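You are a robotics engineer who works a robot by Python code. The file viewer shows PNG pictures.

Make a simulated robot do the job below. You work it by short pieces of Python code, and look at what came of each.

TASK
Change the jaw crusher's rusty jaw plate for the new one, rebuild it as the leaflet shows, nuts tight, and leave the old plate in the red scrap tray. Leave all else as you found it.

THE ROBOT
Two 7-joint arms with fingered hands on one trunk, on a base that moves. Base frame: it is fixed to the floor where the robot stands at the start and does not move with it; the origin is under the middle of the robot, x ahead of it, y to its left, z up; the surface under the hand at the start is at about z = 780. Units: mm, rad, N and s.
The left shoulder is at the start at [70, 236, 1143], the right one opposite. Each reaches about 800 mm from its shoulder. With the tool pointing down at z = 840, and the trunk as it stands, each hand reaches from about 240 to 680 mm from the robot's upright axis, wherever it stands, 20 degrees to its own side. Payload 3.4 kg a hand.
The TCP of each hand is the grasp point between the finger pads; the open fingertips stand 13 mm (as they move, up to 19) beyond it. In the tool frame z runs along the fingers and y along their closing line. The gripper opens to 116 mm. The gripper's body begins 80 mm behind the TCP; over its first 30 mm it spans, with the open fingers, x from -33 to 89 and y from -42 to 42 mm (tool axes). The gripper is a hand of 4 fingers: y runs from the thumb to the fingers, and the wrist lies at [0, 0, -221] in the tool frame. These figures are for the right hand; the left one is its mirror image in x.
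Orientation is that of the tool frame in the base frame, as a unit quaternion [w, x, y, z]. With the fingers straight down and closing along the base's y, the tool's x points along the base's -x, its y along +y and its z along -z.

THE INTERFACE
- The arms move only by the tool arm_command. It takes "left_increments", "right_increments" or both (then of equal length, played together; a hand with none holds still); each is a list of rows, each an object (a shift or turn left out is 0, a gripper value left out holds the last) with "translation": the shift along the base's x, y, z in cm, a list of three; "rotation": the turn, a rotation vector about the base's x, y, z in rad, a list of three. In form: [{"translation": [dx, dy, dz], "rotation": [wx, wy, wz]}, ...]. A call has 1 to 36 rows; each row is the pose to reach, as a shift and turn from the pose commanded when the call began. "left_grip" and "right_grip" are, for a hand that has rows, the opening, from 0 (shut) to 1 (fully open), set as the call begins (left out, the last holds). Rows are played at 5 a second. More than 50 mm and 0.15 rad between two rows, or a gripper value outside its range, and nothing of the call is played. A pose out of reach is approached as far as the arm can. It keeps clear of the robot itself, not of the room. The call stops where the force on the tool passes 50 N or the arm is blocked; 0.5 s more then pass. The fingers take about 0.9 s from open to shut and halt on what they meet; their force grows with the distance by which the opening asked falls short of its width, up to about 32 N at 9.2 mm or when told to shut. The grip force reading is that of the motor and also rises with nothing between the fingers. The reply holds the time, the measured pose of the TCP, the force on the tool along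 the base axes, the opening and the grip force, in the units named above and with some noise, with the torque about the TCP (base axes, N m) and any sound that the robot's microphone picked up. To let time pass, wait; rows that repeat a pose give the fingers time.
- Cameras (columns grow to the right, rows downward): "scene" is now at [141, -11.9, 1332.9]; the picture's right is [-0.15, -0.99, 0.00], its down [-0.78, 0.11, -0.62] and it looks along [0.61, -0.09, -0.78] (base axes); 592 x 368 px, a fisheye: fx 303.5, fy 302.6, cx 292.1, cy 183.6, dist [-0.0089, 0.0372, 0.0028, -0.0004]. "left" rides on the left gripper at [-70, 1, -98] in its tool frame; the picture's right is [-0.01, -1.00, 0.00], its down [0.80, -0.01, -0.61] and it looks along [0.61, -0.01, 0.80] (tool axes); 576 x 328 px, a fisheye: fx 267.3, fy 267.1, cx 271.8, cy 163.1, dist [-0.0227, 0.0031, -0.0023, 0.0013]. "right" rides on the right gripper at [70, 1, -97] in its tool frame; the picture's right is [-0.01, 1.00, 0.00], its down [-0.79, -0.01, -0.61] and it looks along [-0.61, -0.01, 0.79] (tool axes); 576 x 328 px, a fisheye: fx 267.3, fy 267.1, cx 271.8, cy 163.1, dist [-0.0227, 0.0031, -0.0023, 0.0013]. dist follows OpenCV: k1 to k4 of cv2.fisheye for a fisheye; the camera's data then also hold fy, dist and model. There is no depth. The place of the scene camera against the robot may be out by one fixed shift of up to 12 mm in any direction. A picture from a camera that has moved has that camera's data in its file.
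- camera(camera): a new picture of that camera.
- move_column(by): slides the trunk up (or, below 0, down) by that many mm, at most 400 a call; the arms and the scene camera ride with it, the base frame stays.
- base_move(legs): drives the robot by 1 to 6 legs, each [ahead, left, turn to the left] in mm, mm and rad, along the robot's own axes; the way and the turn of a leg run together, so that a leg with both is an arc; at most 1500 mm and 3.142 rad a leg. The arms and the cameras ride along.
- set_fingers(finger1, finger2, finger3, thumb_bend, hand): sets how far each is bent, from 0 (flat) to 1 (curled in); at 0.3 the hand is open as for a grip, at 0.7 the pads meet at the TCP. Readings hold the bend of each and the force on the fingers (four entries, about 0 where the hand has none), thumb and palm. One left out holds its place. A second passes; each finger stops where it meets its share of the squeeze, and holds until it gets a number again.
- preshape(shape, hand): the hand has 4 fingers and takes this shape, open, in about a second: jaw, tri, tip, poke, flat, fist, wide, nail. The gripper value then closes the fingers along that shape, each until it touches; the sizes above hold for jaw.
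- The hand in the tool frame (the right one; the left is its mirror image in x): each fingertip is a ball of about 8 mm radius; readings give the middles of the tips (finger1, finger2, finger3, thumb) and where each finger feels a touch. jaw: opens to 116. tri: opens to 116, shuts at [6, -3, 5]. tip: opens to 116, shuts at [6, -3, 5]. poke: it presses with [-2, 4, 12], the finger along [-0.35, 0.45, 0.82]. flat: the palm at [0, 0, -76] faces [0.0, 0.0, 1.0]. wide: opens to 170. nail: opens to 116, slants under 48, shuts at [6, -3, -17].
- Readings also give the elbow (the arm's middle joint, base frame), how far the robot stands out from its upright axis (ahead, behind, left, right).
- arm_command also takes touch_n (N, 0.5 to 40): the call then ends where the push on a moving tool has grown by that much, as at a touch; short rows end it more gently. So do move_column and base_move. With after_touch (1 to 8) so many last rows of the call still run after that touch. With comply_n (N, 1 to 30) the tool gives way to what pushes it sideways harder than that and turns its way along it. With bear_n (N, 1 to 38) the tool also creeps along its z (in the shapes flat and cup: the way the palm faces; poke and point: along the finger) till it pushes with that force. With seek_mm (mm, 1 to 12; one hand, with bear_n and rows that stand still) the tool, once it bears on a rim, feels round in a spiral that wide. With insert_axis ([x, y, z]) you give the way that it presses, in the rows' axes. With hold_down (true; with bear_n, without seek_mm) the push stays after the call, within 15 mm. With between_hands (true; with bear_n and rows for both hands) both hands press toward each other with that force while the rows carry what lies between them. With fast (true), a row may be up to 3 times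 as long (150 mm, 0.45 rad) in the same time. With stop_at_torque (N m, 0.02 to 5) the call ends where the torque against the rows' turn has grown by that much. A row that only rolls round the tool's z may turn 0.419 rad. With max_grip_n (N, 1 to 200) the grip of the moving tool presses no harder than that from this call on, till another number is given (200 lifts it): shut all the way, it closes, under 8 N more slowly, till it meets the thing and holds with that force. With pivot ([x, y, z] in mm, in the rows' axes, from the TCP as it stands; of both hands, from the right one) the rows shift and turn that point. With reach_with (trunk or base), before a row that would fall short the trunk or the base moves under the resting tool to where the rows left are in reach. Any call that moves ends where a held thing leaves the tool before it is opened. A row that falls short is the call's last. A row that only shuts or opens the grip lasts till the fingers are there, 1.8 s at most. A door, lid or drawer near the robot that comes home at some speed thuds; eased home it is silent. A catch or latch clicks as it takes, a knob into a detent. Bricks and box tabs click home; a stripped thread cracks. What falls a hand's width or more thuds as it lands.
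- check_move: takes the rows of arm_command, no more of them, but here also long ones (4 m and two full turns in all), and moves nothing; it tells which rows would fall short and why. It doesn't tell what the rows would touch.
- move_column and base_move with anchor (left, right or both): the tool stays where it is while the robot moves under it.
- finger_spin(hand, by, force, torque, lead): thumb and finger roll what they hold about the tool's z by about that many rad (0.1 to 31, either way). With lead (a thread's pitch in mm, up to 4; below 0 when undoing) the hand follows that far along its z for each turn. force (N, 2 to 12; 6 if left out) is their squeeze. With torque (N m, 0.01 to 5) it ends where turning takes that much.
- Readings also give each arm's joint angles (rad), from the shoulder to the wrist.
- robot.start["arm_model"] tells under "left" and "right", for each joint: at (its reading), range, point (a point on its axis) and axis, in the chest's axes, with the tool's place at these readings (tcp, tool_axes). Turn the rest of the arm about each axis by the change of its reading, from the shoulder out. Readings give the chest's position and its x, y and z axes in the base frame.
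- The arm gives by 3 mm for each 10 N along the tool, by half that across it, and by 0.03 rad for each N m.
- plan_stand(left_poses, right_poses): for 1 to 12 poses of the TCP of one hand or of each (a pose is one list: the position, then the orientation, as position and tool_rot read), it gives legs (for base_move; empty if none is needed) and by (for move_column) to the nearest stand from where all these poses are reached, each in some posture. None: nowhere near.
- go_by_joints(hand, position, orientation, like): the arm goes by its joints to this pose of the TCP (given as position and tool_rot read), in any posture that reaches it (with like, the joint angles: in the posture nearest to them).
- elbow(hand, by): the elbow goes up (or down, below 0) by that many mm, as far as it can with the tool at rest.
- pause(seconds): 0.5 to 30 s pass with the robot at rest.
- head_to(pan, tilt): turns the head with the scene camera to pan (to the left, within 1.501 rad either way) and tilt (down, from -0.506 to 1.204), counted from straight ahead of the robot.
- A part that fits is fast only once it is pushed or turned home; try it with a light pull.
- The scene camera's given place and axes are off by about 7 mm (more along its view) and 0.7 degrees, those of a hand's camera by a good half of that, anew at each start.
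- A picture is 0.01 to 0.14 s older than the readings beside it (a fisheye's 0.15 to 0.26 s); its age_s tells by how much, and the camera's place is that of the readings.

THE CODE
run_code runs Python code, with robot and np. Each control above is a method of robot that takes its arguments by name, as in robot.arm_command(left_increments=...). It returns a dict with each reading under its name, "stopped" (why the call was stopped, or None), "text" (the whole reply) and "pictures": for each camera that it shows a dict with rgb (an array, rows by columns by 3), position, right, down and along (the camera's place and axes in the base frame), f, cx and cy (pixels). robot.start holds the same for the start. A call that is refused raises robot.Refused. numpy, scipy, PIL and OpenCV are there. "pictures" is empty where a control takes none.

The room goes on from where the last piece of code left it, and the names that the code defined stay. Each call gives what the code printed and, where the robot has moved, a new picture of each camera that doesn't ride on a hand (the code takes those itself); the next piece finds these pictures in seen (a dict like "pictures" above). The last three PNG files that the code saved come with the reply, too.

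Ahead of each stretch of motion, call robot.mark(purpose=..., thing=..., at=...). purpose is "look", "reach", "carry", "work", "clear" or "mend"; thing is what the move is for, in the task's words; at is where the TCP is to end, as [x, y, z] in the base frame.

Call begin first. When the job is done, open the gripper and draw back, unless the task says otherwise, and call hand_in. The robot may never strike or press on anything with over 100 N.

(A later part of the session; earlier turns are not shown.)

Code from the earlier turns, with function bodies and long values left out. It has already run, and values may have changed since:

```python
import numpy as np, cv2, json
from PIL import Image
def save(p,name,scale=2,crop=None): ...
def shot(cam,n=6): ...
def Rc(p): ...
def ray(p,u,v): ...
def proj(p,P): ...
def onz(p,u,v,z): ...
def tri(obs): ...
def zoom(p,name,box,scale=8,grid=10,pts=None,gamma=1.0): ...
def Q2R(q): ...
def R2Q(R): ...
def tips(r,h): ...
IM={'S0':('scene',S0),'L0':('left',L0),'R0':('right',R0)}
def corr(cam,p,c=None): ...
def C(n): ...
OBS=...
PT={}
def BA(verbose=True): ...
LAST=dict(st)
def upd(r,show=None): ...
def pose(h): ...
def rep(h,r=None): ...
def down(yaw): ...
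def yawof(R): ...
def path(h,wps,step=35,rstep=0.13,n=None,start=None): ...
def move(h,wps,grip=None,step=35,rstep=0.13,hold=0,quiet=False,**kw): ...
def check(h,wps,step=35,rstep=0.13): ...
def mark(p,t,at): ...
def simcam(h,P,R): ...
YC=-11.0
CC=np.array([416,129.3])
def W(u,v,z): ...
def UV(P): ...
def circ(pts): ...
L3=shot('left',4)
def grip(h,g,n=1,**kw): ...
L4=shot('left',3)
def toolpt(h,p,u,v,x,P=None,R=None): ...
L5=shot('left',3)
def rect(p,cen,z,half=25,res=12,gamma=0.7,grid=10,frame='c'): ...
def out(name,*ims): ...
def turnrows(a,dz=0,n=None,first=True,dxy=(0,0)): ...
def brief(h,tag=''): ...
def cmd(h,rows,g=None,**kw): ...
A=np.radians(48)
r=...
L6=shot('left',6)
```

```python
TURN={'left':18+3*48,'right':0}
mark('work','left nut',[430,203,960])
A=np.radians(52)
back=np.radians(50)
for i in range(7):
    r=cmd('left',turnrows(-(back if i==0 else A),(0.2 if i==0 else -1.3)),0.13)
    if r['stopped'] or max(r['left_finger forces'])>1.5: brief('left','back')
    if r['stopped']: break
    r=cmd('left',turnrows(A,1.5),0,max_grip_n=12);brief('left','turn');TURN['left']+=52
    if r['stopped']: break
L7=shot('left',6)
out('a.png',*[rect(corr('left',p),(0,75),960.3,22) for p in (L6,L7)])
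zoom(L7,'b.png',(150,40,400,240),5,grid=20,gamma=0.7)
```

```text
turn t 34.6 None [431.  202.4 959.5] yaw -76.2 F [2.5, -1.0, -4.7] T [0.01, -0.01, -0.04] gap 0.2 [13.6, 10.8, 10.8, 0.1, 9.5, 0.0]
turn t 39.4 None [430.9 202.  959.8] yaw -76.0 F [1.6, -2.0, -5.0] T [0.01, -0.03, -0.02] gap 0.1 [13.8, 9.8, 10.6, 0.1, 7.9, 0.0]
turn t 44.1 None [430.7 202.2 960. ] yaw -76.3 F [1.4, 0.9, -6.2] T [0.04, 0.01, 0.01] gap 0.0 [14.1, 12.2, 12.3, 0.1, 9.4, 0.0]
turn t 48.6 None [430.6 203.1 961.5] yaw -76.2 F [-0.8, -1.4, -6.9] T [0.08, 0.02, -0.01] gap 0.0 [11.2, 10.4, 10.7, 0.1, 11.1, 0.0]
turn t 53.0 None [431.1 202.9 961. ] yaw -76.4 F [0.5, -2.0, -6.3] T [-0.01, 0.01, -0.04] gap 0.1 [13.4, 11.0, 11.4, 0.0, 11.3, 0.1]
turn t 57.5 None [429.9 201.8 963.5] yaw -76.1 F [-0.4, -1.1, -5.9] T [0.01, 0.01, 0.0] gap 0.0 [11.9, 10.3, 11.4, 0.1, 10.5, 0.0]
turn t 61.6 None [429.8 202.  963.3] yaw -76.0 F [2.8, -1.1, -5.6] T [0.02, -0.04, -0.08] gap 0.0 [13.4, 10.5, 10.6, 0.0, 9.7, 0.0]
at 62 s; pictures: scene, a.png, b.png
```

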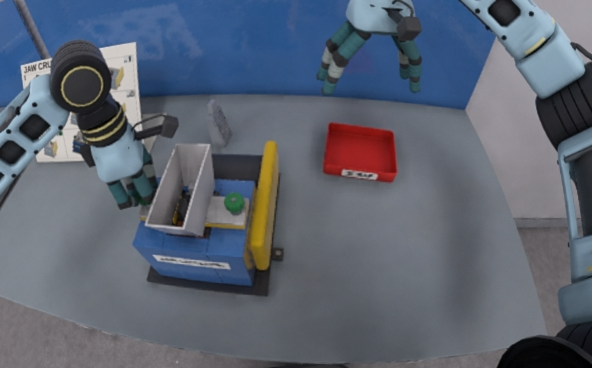

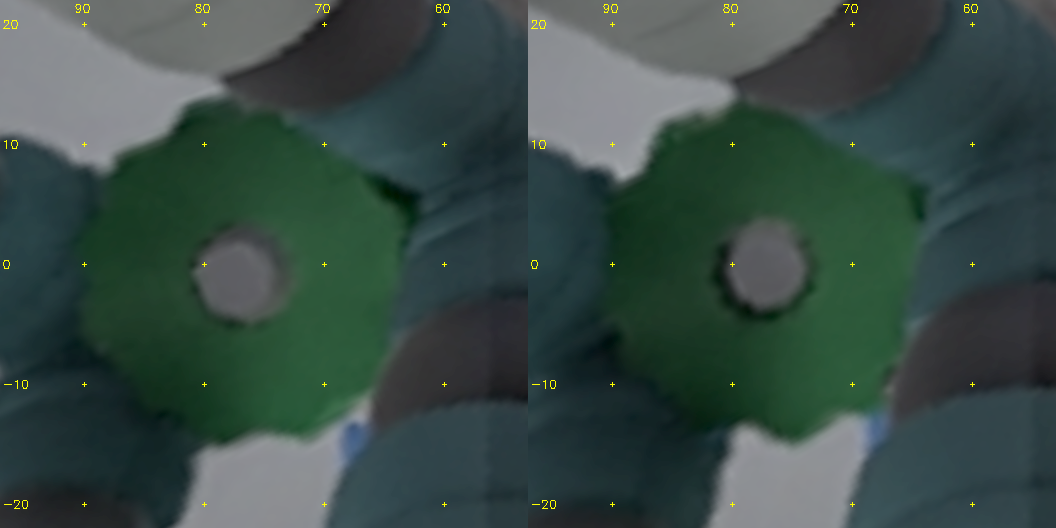

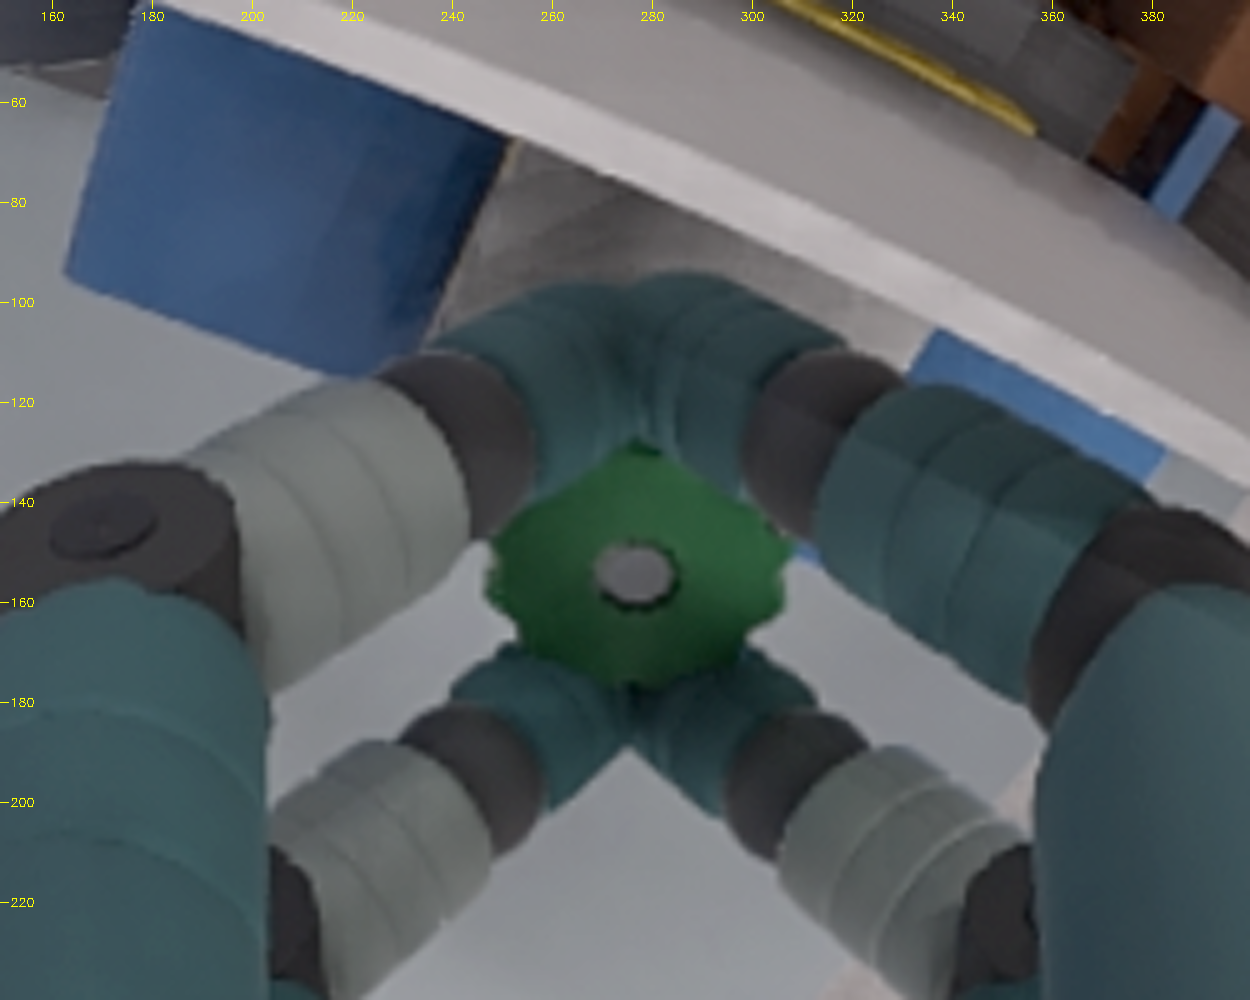

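```python
def undo(h,n,dz0=None):
    for i in range(n):
        r=cmd(h,turnrows(-A,(dz0 if (i==0 and dz0 is not None) else -1.35)),0.13)
        if r['stopped'] or max(r[h+'_finger forces'])>1.5: brief(h,'back')
        if r['stopped']: return 'stop'
        r=cmd(h,turnrows(A,1.5),0,max_grip_n=12);TURN[h]+=52;brief(h,'turn %d'%TURN[h])
        if r['stopped']: return 'stop'
        if r[h+'_contact_force'][2]>-2.2: return 'free'
mark('work','left nut',[430,203,963])
print(undo('left',10,-2.3))
L8=shot('left',4)
zoom(L8,'b.png',(150,40,400,240),5,grid=20,gamma=0.7)
```

```text
turn 578 t 66.7 None [430.  202.8 960.4] yaw -76.4 F [1.4, -1.7, -4.9] T [-0.02, -0.06, -0.02] gap 0.0 [12.5, 10.4, 10.2, 0.0, 10.8, 0.0]
turn 630 t 70.9 None [430.1 202.8 960.8] yaw -76.0 F [1.6, 1.1, -5.0] T [0.01, -0.01, -0.03] gap 0.0 [13.0, 12.1, 12.3, 0.1, 10.9, 0.0]
turn 682 t 75.0 None [431.1 201.9 960.5] yaw -76.2 F [1.0, -0.6, -2.7] T [0.07, -0.02, 0.01] gap 0.1 [12.4, 11.4, 11.2, 0.0, 11.2, 0.0]
turn 734 t 78.7 None [429.9 201.9 960. ] yaw -76.4 F [0.0, 1.2, -4.5] T [0.02, 0.01, -0.04] gap 0.0 [12.1, 11.2, 13.1, 0.0, 10.1, 0.0]
turn 786 t 82.8 None [429.5 201.5 959.8] yaw -76.2 F [-1.4, 0.9, -6.8] T [0.02, 0.01, -0.02] gap 0.0 [10.3, 10.4, 10.8, 0.0, 10.3, 0.1]
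turn 838 t 87.0 None [430.7 203.3 962. ] yaw -76.2 F [0.0, -1.2, -3.2] T [-0.03, 0.0, 0.0] gap 0.0 [11.7, 10.2, 10.5, 0.0, 10.3, 0.0]
turn 890 t 90.7 None [429.7 201.6 961.3] yaw -76.2 F [2.4, 0.6, -4.1] T [0.0, -0.02, -0.02] gap 0.2 [13.6, 11.3, 11.9, 0.0, 10.2, 0.1]
turn 942 t 95.4 None [429.9 202.4 961.6] yaw -76.2 F [-0.9, 1.4, -2.2] T [0.02, 0.02, -0.05] gap 0.0 [11.6, 11.5, 11.7, 0.0, 10.9, 0.0]
turn 994 t 99.4 None [430.3 201.8 960.1] yaw -76.0 F [-0.9, -2.5, -1.3] T [0.02, 0.02, -0.06] gap 0.0 [13.7, 9.5, 12.9, 0.0, 9.2, 0.0]
free
at 99 s; pictures: scene, b.png
```

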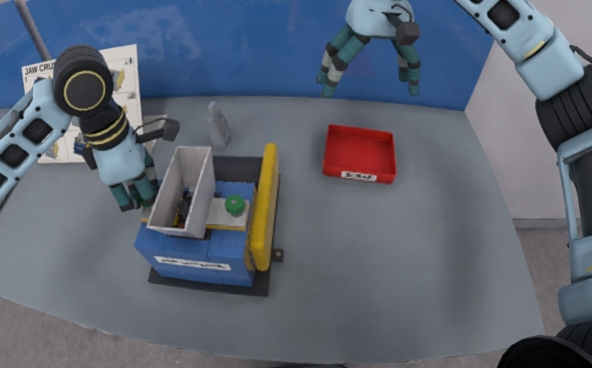

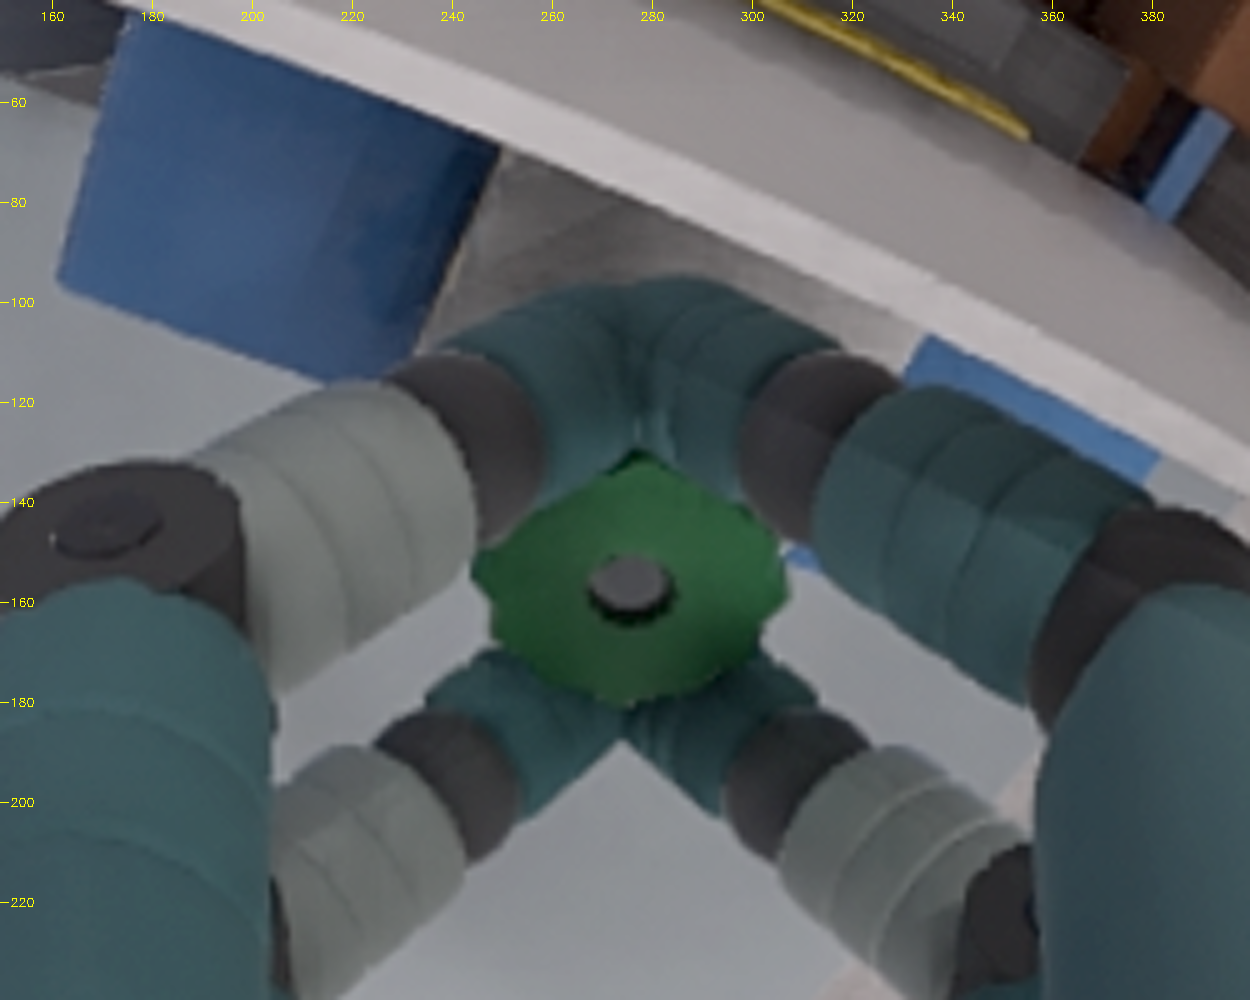

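```python
def up(h,dz,step=3,**kw):
    n=int(np.ceil(abs(dz)/step))
    r=cmd(h,[{'translation':[0,0,dz/10*(i+1)/n]} for i in range(n)],**kw);brief(h,'up');return r
mark('work','left nut',[430,203,972])
r=up('left',10,1.5,touch_n=5)
L9=shot('left',4)
zoom(L9,'b.png',(150,40,400,240),5,grid=20,gamma=0.7)
```

```text
up t 100.5 stopped in row 3 (left hand): the force on the tool changed by as much as was asked; the commanded pose now lies on the row's line, as far along as the tool got [430.6 201.9 960.3] yaw -76.0 F [0.1, -0.7, 0.2] T [-0.01, 0.03, -0.08] gap 0.0 [20.3, 9.2, 13.2, 0.1, 0.0, 0.0]
at 101 s; pictures: scene, b.png
```

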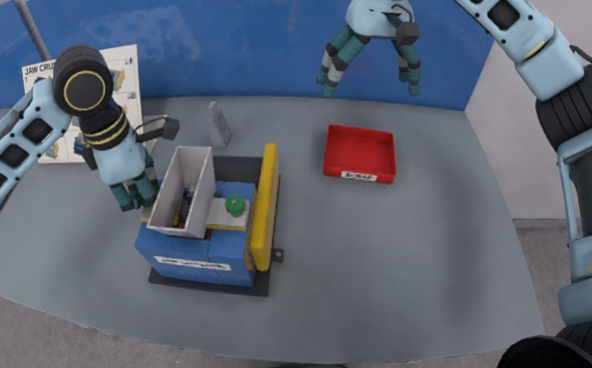

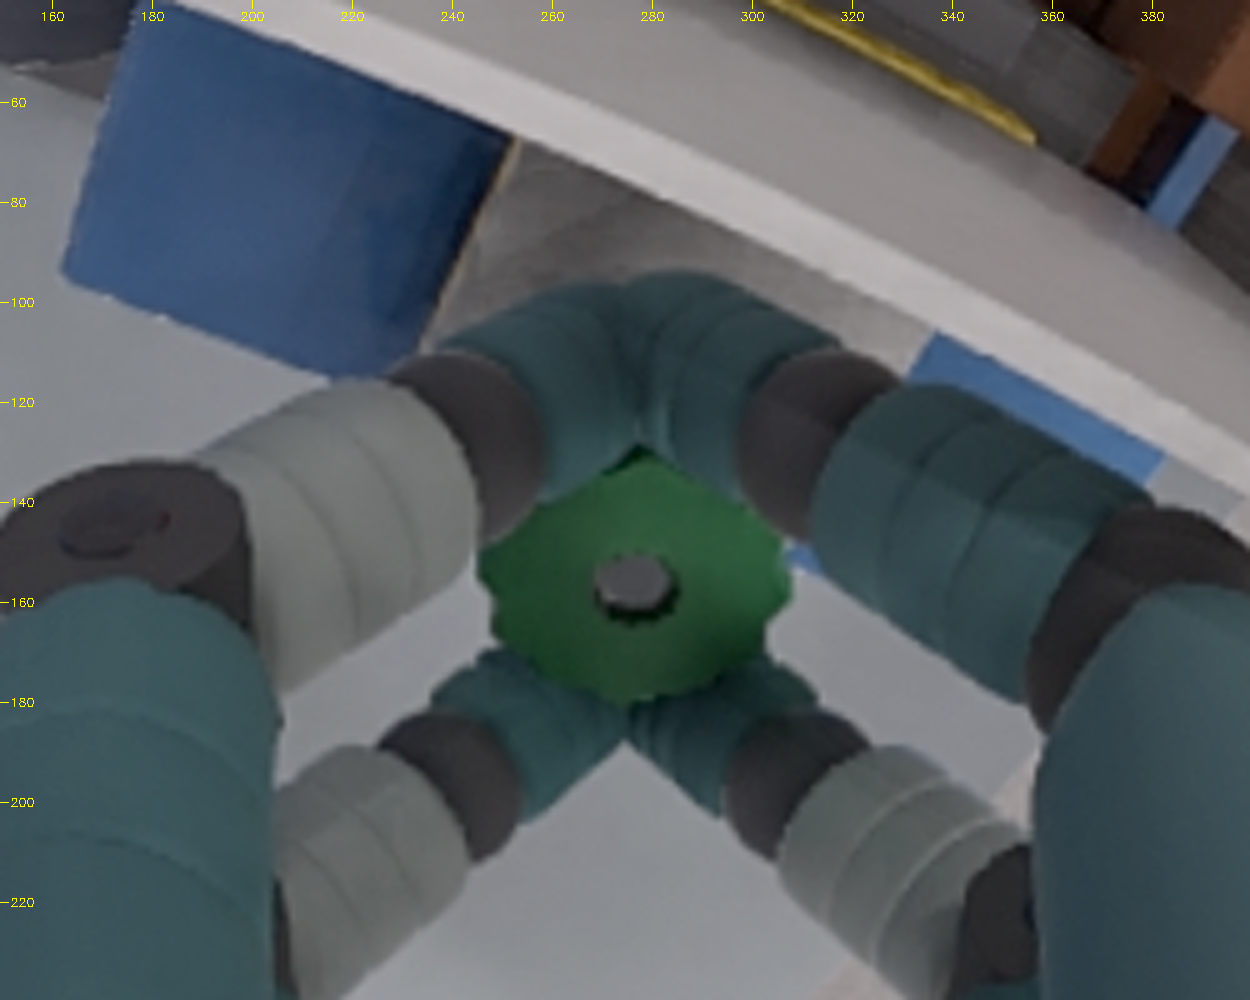

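```python
def undo(h,n,dz0=None,pull=2.0):
    for i in range(n):
        r=cmd(h,turnrows(-A,(dz0 if (i==0 and dz0 is not None) else -(pull-0.18))),0.13)
        if r['stopped'] or max(r[h+'_finger forces'])>1.5: brief(h,'back')
        if r['stopped']: return 'stop'
        r=cmd(h,turnrows(A,pull),0,max_grip_n=12);TURN[h]+=52;brief(h,'turn %d'%TURN[h])
        if r['stopped']: return 'stop'
        if r[h+'_contact_force'][2]>-1.8: return 'free'
mark('work','left nut',[430,203,965])
print(undo('left',14,1.0))
L8=shot('left',4)
zoom(L8,'b.png',(150,40,400,240),5,grid=20,gamma=0.7)
```

```text
turn 1046 t 104.2 None [430.5 202.8 962.3] yaw -76.4 F [1.0, -2.3, -4.1] T [0.01, 0.0, -0.04] gap 0.2 [12.3, 9.7, 10.9, 0.0, 9.9, 0.0]
turn 1098 t 108.3 None [430.9 202.9 962. ] yaw -76.1 F [-0.5, -0.2, -6.6] T [0.08, 0.02, 0.0] gap 0.0 [10.8, 10.2, 11.1, 0.0, 10.3, 0.1]
turn 1150 t 112.7 None [429.9 202.3 962.3] yaw -76.1 F [2.1, 0.1, -1.4] T [-0.01, -0.05, -0.05] gap 3.0 [14.0, 9.6, 11.5, 0.0, 6.8, 0.0]
free
at 113 s; pictures: scene, b.png
```

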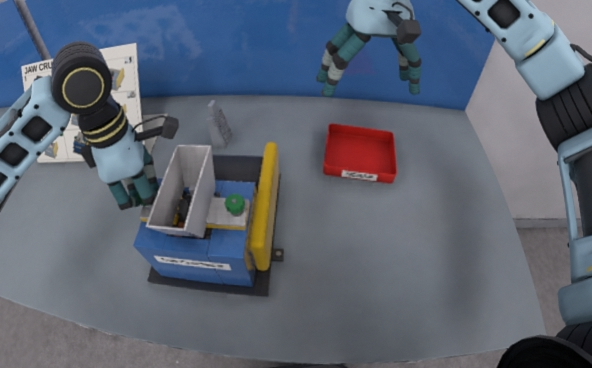

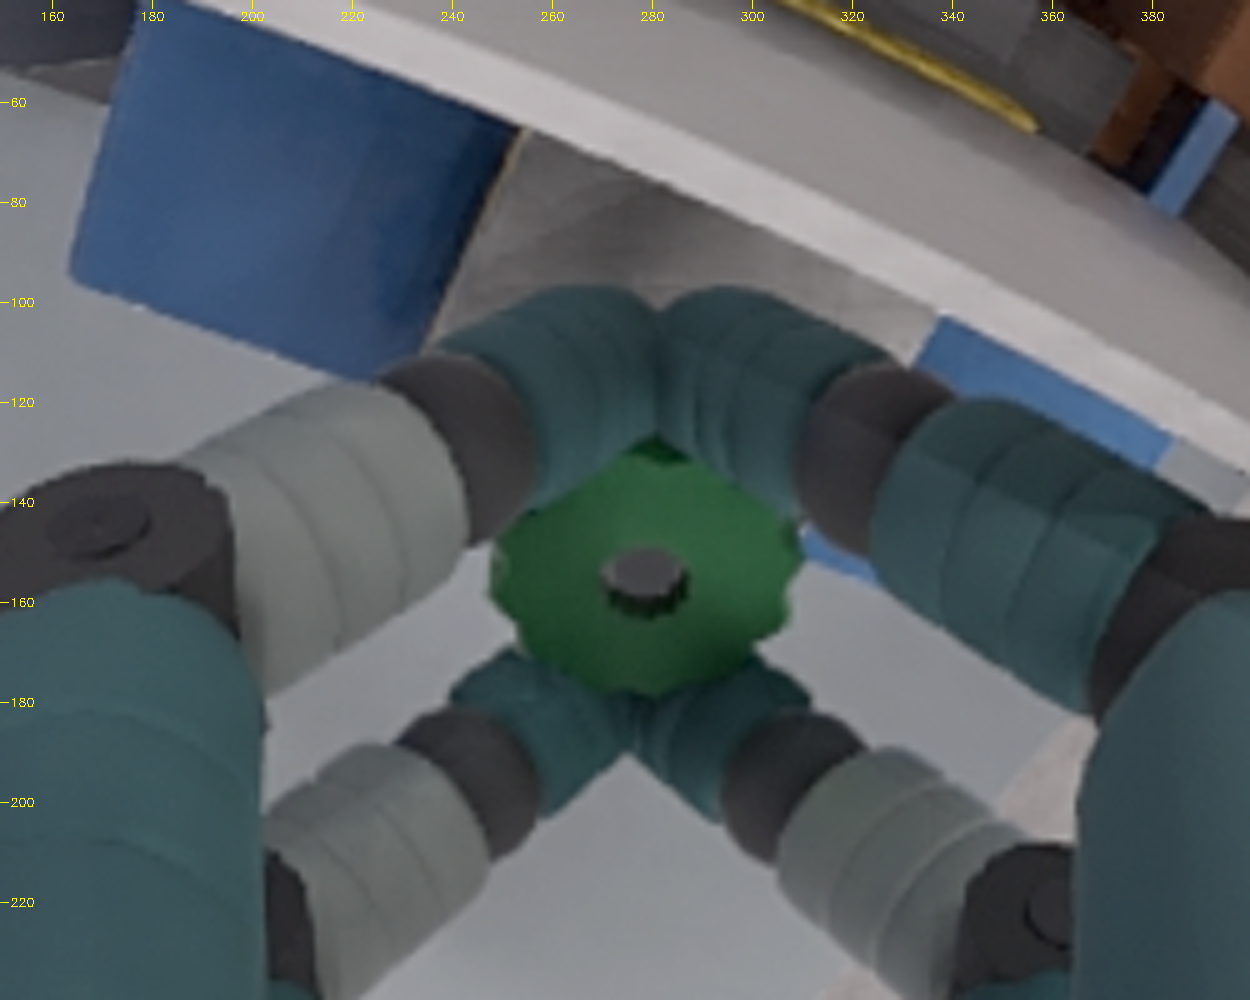

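```python
def undo(h,n,zt,pull=2.2,weak=0):
    # zt: TCP height for the grip at TURN=0
    zs=[pose(h)[0][2]]
    for i in range(n):
        want=zt+TURN[h]/360*1.25
        dz=-(pull-0.18) if i else want-pose(h)[0][2]
        if i>2: dz+=0.25*np.clip(want+1-np.mean(zs[-3:]),-2,2)
        r=cmd(h,turnrows(-A,dz),0.13)
        if r['stopped'] or max(r[h+'_finger forces'])>1.5: brief(h,'back')
        if r['stopped']: return 'stop'
        r=cmd(h,turnrows(A,pull),0,max_grip_n=12);TURN[h]+=52;brief(h,'turn %d'%TURN[h]);zs.append(pose(h)[0][2])
        if r['stopped']: return 'stop'
        weak=weak+1 if r[h+'_contact_force'][2]>-2.2 else 0
        if weak>=2: return 'free?'
mark('work','left nut',[430,203,965])
print(undo('left',12,958,weak=1))
L8=shot('left',4)
zoom(L8,'b.png',(150,40,400,240),5,grid=20,gamma=0.7)
```

```text
turn 1202 t 116.7 None [430.6 203.  963.9] yaw -76.4 F [-1.1, 0.7, -7.0] T [0.02, -0.01, -0.04] gap 0.0 [10.2, 10.4, 10.7, 0.0, 9.8, 0.0]
turn 1254 t 120.9 None [430.9 201.8 964.5] yaw -76.4 F [-0.1, -2.4, -7.2] T [-0.07, -0.01, 0.0] gap 0.0 [11.6, 9.4, 11.1, 0.1, 10.5, 0.0]
turn 1306 t 125.0 None [430.4 202.  964.3] yaw -76.2 F [-1.3, -2.3, -8.0] T [-0.01, 0.0, -0.03] gap 0.0 [11.2, 10.1, 10.8, 0.1, 12.1, 0.0]
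turn 1358 t 129.5 None [430.5 201.6 964.7] yaw -76.1 F [0.5, -1.0, -4.0] T [-0.04, 0.0, -0.04] gap 0.2 [16.1, 9.7, 10.5, 0.0, 0.0, 0.0]
turn 1410 t 133.7 None [430.3 201.5 963.9] yaw -76.2 F [-0.6, 0.4, -4.9] T [0.03, -0.01, -0.06] gap 0.0 [11.4, 11.0, 11.7, 0.1, 9.9, 0.1]
turn 1462 t 138.0 None [430.5 201.7 964.5] yaw -76.4 F [0.3, -1.6, -4.9] T [0.01, -0.03, -0.03] gap 0.0 [12.2, 10.4, 11.1, 0.0, 11.1, 0.0]
turn 1514 t 142.2 None [430.2 203.  965.3] yaw -76.4 F [0.4, 1.3, -4.6] T [0.05, 0.0, -0.03] gap 0.1 [12.6, 11.0, 12.0, 0.0, 9.9, 0.1]
turn 1566 t 146.3 None [430.4 201.2 964.6] yaw -76.2 F [-1.5, -1.0, -9.9] T [0.0, 0.01, -0.02] gap 0.1 [13.3, 9.1, 12.3, 0.0, 9.6, 0.0]
turn 1618 t 151.1 None [431.5 201.8 965. ] yaw -76.2 F [-0.6, -2.0, -6.1] T [-0.05, 0.03, -0.03] gap 0.0 [16.4, 10.2, 11.0, 0.1, 0.0, 0.0]
turn 1670 t 155.6 None [431.1 203.  968.4] yaw -75.9 F [0.1, -0.6, -0.3] T [-0.04, 0.01, -0.02] gap 0.0 [15.1, 13.3, 12.4, 0.0, 11.1, 0.1]
turn 1722 t 159.3 None [430.6 203.5 968.2] yaw -76.2 F [2.0, -0.3, -0.4] T [0.0, 0.01, 0.0] gap 0.0 [13.7, 8.7, 12.7, 0.0, 8.3, 0.1]
free?
at 159 s; pictures: scene, b.png
```

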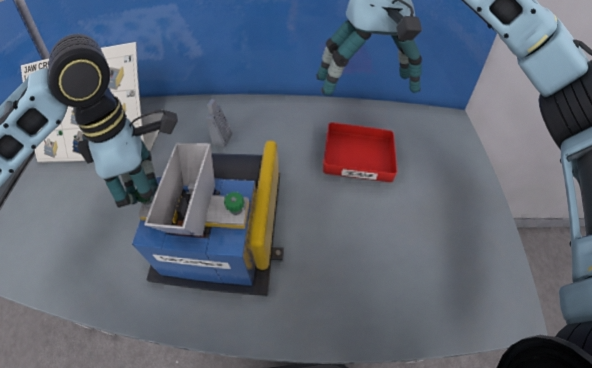

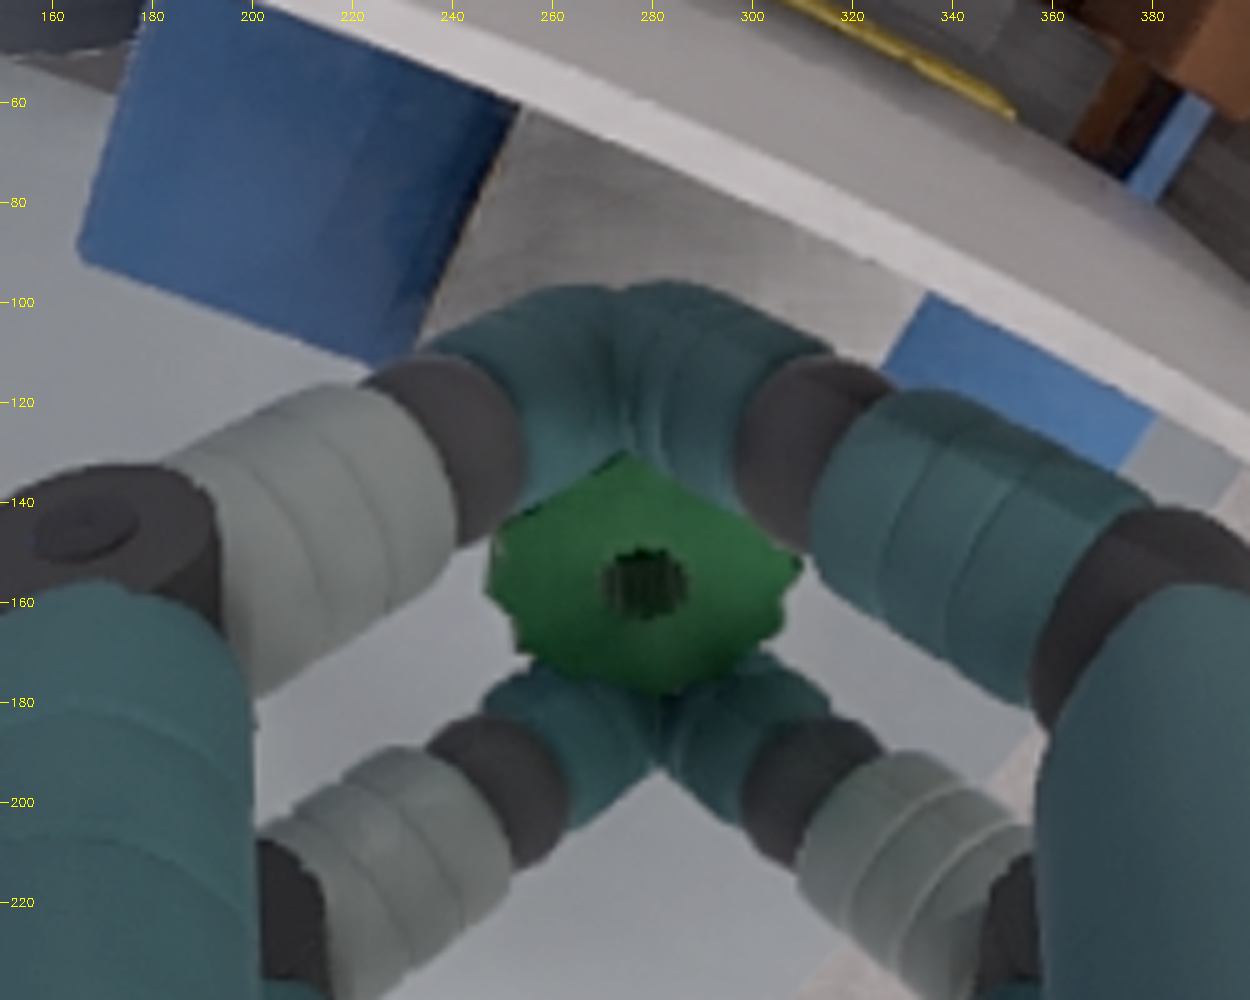

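```python
mark('carry','left nut',W(-70,290,803))
r=up('left',32,4,touch_n=6)
L9=shot('left',4);S9=shot('scene',4)
zoom(L9,'a.png',(150,20,400,220),5,grid=20,gamma=0.7)
zoom(S9,'b.png',(90,140,200,240),9,grid=10,gamma=0.7)
```

```text
up t 161.5 None [430.6 203.  999.5] yaw -76.2 F [0.1, -0.1, -1.0] T [-0.02, -0.02, 0.02] gap 0.0 [13.6, 8.8, 13.7, 0.1, 8.7, 0.0]
at 162 s; pictures: scene, a.png, b.png
```

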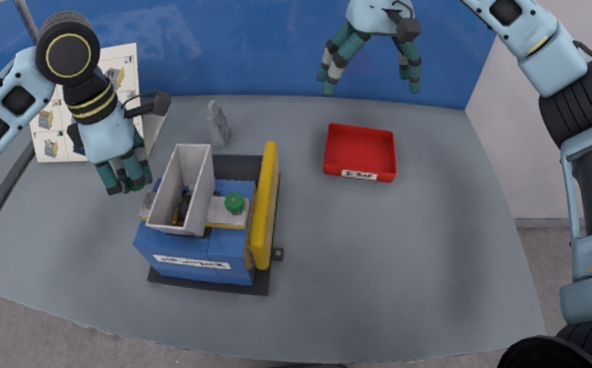

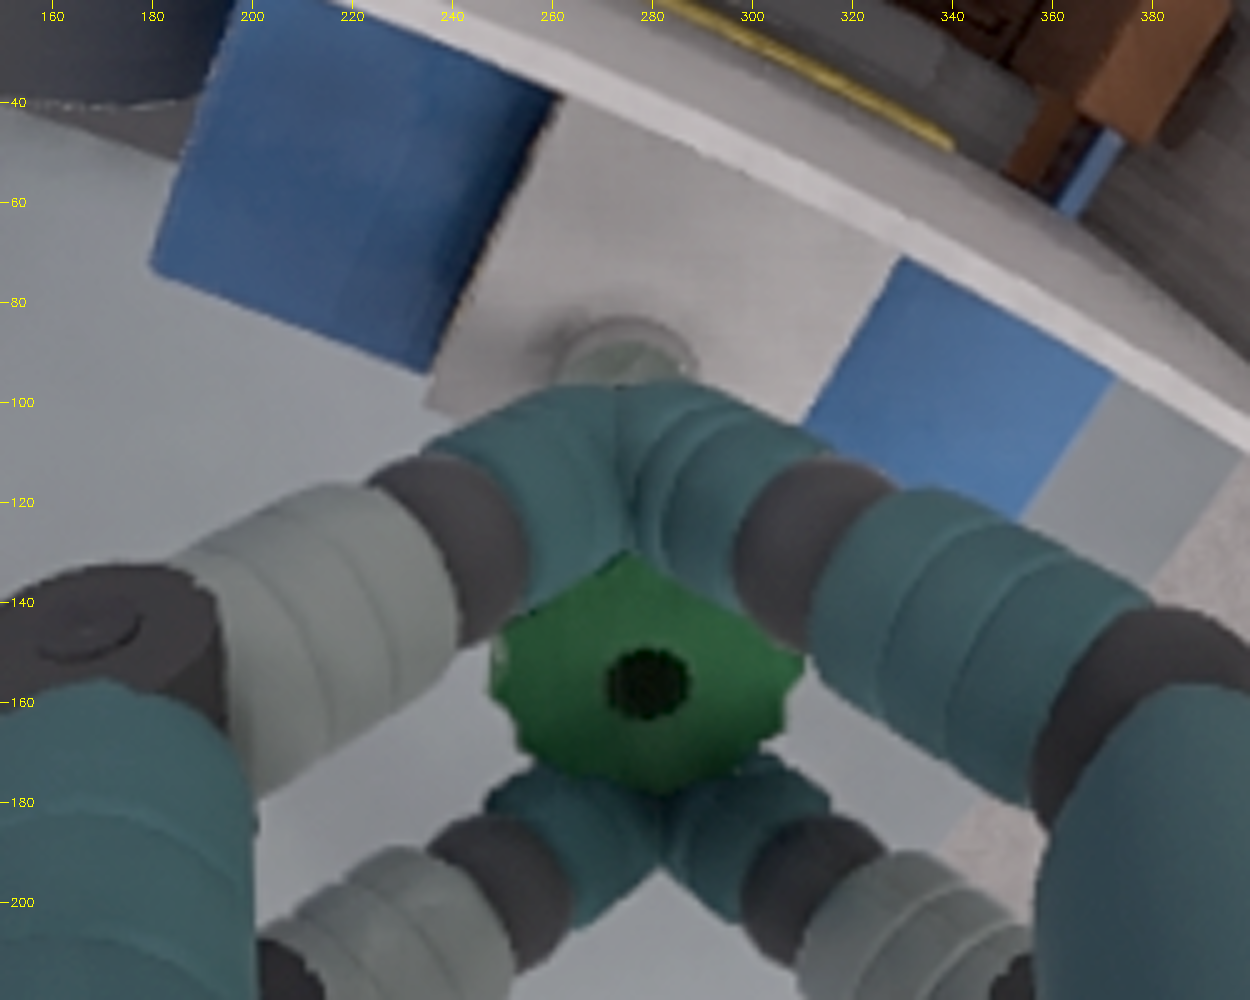

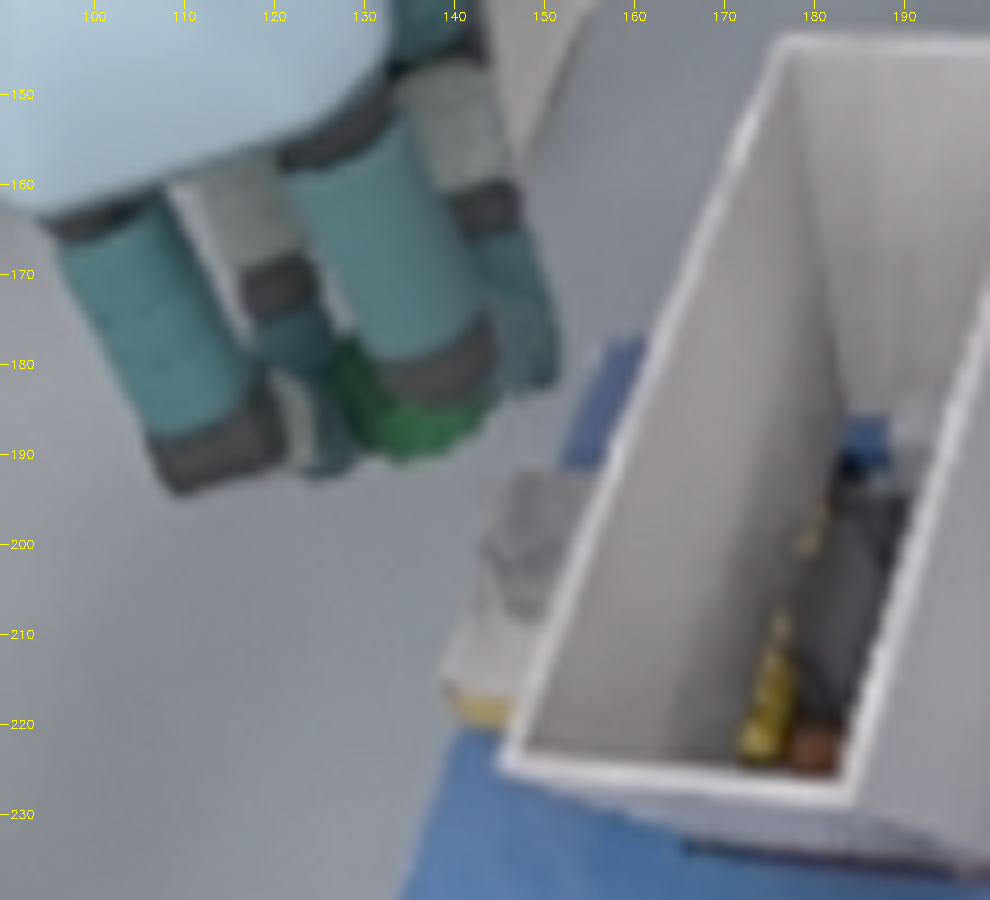

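```python
NL=W(-70,290,0)
def at(P,z): return np.array([P[0],P[1],z],float)
mark('carry','left nut',at(NL,800))
move('left',[(W(-25,180,990),down(-88)),(W(-65,280,890),down(-101)),(at(NL,815),None)])
r=up('left',-26,2,touch_n=3)
L10=shot('left',4)
zoom(L10,'a.png',(150,20,400,220),5,grid=20,gamma=0.7)
```

```text
left t 164.9 stop None pos [402.1 427.1 812.3] yaw -101.0 z [0.005, -0.003, -1.0] F [-0.9, 0.0, -0.2] T [-0.02, -0.01, 0.01] gap 0.0 gf 12.1 [14.7, 9.8, 14.5, 0.1, 9.3, 0.1] q [1.108, 1.501, -1.375, 1.864, 1.461, -1.321, 0.183]
   > left joints allow a turn about the tool's z of: [3.142, -2.793]
up t 168.0 stopped in row 13 (left hand): the force on the tool changed by as much as was asked; the commanded pose now lies on the row's line, as far along as the tool got [402.1 428.3 793.6] yaw -101.0 F [0.7, 0.0, 0.9] T [0.01, 0.02, 0.01] gap 0.0 [14.9, 10.3, 14.7, 0.1, 9.6, 0.1]
at 168 s; pictures: scene, a.png
```

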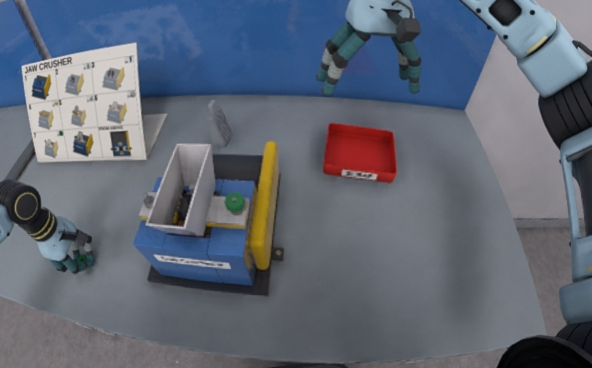

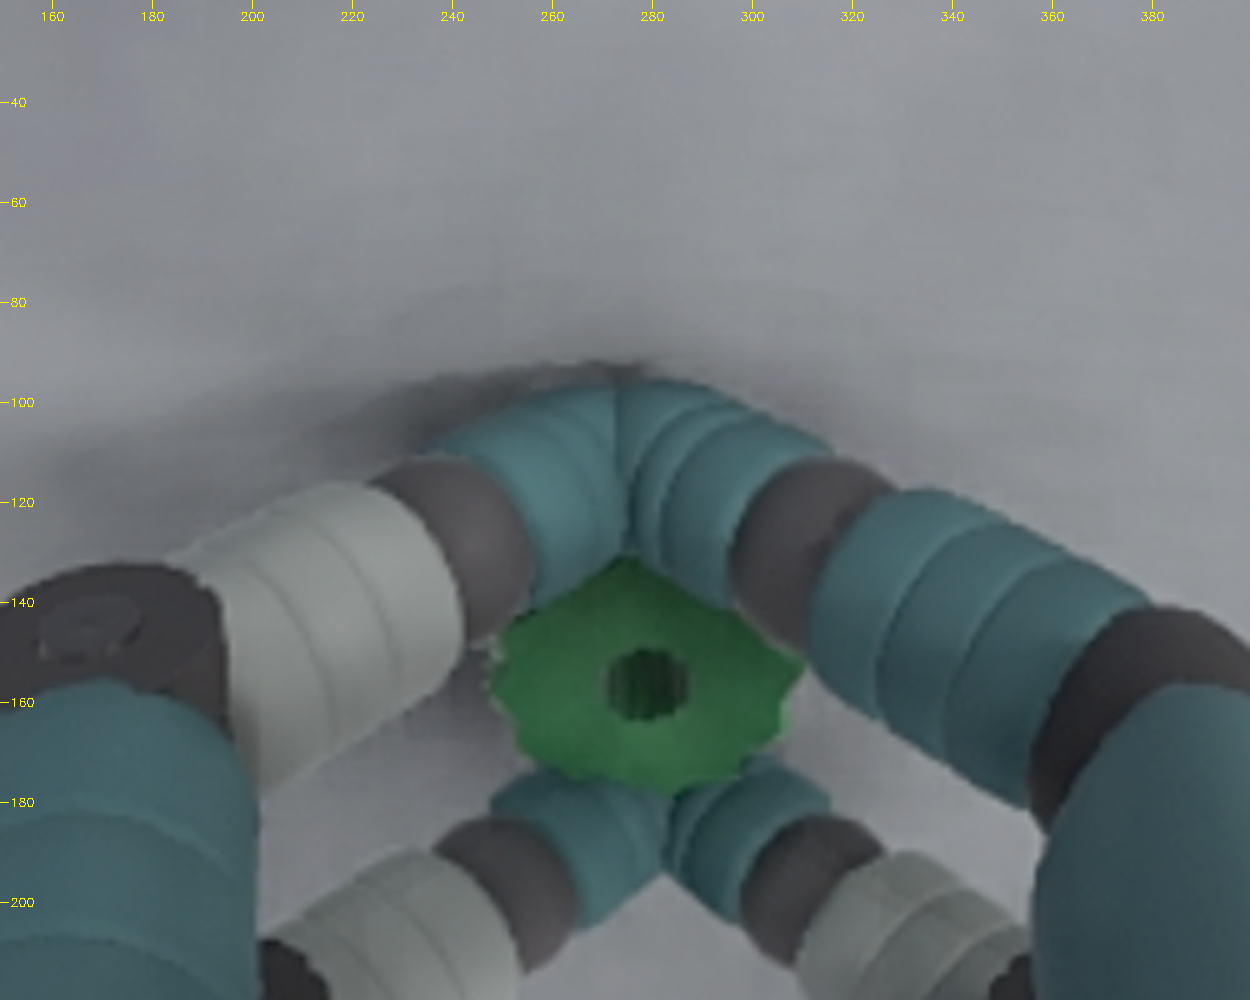

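```python
NLz=793.6
mark('clear','left nut',at(NL,830))
r=cmd('left',[{'translation':[0,0,0]},{'translation':[0,0,1.2]},{'translation':[0,0,4]}],0.28);brief('left')
L11=shot('left',4);IM['L11']=('left',L11)
mark('reach','left washer',W(0,75,945))
move('left',[(W(-55,250,930),down(-101)),(W(-15,140,995),None),(W(0,82,990),None)])
L12=shot('left',6);IM['L12']=('left',L12);S12=shot('scene',4)
zoom(L11,'a.png',(150,20,400,220),4,grid=20,gamma=0.7)
zoom(L12,'b.png',(200,40,360,160),9,grid=10,gamma=0.9)
```

```text
t 169.9 None [403.3 427.1 832.1] yaw -101.0 F [0.0, 0.5, 1.1] T [-0.02, 0.02, -0.01] gap 32.0 [0.1, 0.0, 0.1, 0.0, 0.0, 0.0]
left t 172.5 stop None pos [430.4 209.2 991.9] yaw -101.0 z [-0.002, -0.001, -1.0] F [-0.2, -0.1, -0.1] T [0.0, 0.01, 0.01] gap 32.7 gf 0.2 [0.0, 0.0, 0.0, 0.1, 0.1, 0.0] q [1.513, 0.946, -1.232, 1.963, 1.653, -1.854, 0.834]
   > left joints allow a turn about the tool's z of: [3.84, -2.094]
at 172 s; pictures: scene, a.png, b.png
```

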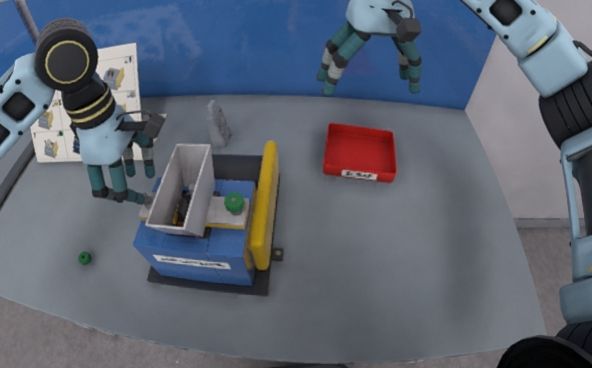

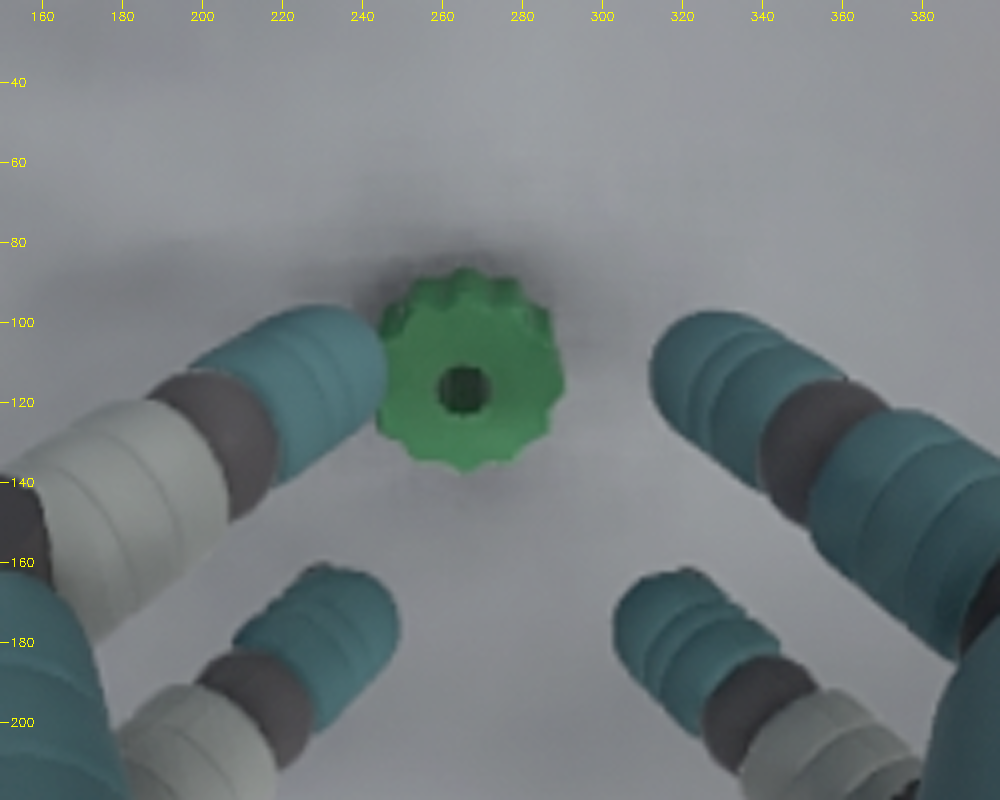

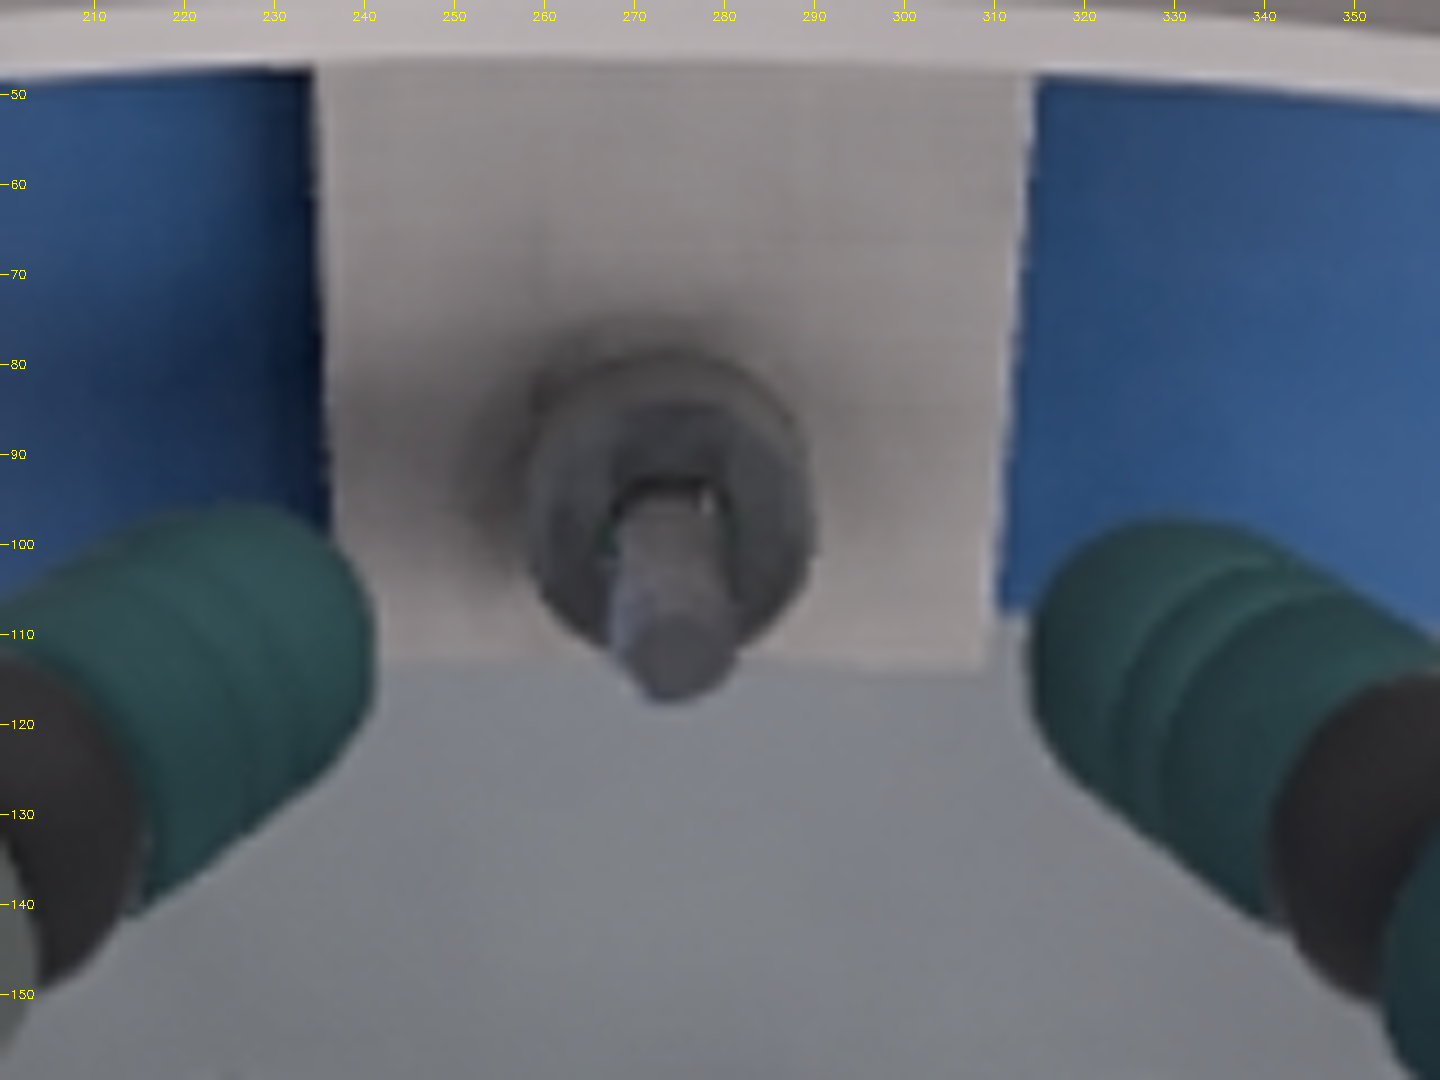

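```python
OBS['nutL']+=[('L12',274.8,112.3)];OBS['flNL']+=[('L12',308.7,114.2)]
BA(False);print(PT['nutL'],UV(PT['nutL']),PT['flNL'])
c=C('L12');sx=PT['nutL']
for z in range(930,950,2): print(z,proj(c,[sx[0],sx[1],z]),proj(c,np.array([sx[0],sx[1],z])+W(0,-10,0)-W(0,0,0)),proj(c,np.array([sx[0],sx[1],z])+W(10,0,0)-W(0,0,0)))
print(onz(C('L11'),265.5,116.7,796))
```

```text
[429.8 202.7 962.6] [ -0.5  74.7 962.6] [409.2 221.7 935.4]
930 [273.8  90.2] [274.   75.9] [258.4  90.2]
932 [273.8  91.3] [274.   76.9] [258.3  91.3]
934 [273.9  92.5] [274.1  78. ] [258.2  92.5]
936 [273.9  93.7] [274.1  79. ] [258.   93.7]
938 [273.9  95. ] [274.2  80.1] [257.9  94.9]
940 [274.   96.2] [274.2  81.2] [257.8  96.2]
942 [274.   97.5] [274.3  82.4] [257.7  97.5]
944 [274.1  98.8] [274.3  83.6] [257.5  98.8]
946 [274.1 100.2] [274.4  84.7] [257.4 100.1]
948 [274.2 101.5] [274.4  86. ] [257.3 101.5]
[409.2 426.9 796. ]
at 172 s; pictures: none, as the robot has not moved
```

```python
mark('reach','left washer',W(-0.3,93.8,949))
move('left',[(W(-0.3,93,972),down(-101)),(W(-0.3,93.8,957),None)],grip=0.29,step=15)
r=up('left',-12,1.5,touch_n=2.5);print(r['left_fingertips'],r.get('left_touch'))
L13=shot('left',4)
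T=tips(LAST,'left');print([UV(t) for t in T])
zoom(L13,'a.png',(200,60,360,200),8,grid=10,pts=np.r_[proj(corr('left',L13),T),[proj(corr('left',L13),at(PT['nutL'],945))]])
```

```text
left t 174.0 stop None pos [433.1 220.4 955.8] yaw -101.0 z [-0.0, -0.003, -1.0] F [0.1, -0.4, 0.4] T [0.03, 0.02, -0.03] gap 34.1 gf 0.0 [0.1, 0.0, 0.1, 0.0, 0.1, 0.0] q [1.438, 0.997, -1.258, 1.984, 1.587, -1.782, 0.787]
   > left joints allow a turn about the tool's z of: [3.665, -2.094]
up t 176.3 stopped in row 8 (left hand): the force on the tool changed by as much as was asked; the commanded pose now lies on the row's line, as far along as the tool got [433.7 222.  948.4] yaw -101.0 F [0.0, 0.6, 1.4] T [0.0, -0.03, -0.02] gap 33.6 [1.2, 0.0, 0.0, 0.0, 0.0, 0.0]
[[-18.7, 25.5, 4.4], [20.0, 23.7, 4.2], [18.7, -24.6, 5.1], [-18.9, -24.9, 5.5]] [[-18.8, 24.2, 11.5], None, None, None]
[array([ 25.2,  75.6, 944.1]), array([ 23.4, 114.3, 944.2]), array([-24.9, 113.1, 943.2]), array([-25.2,  75.5, 942.9])]
at 176 s; pictures: scene, a.png
```

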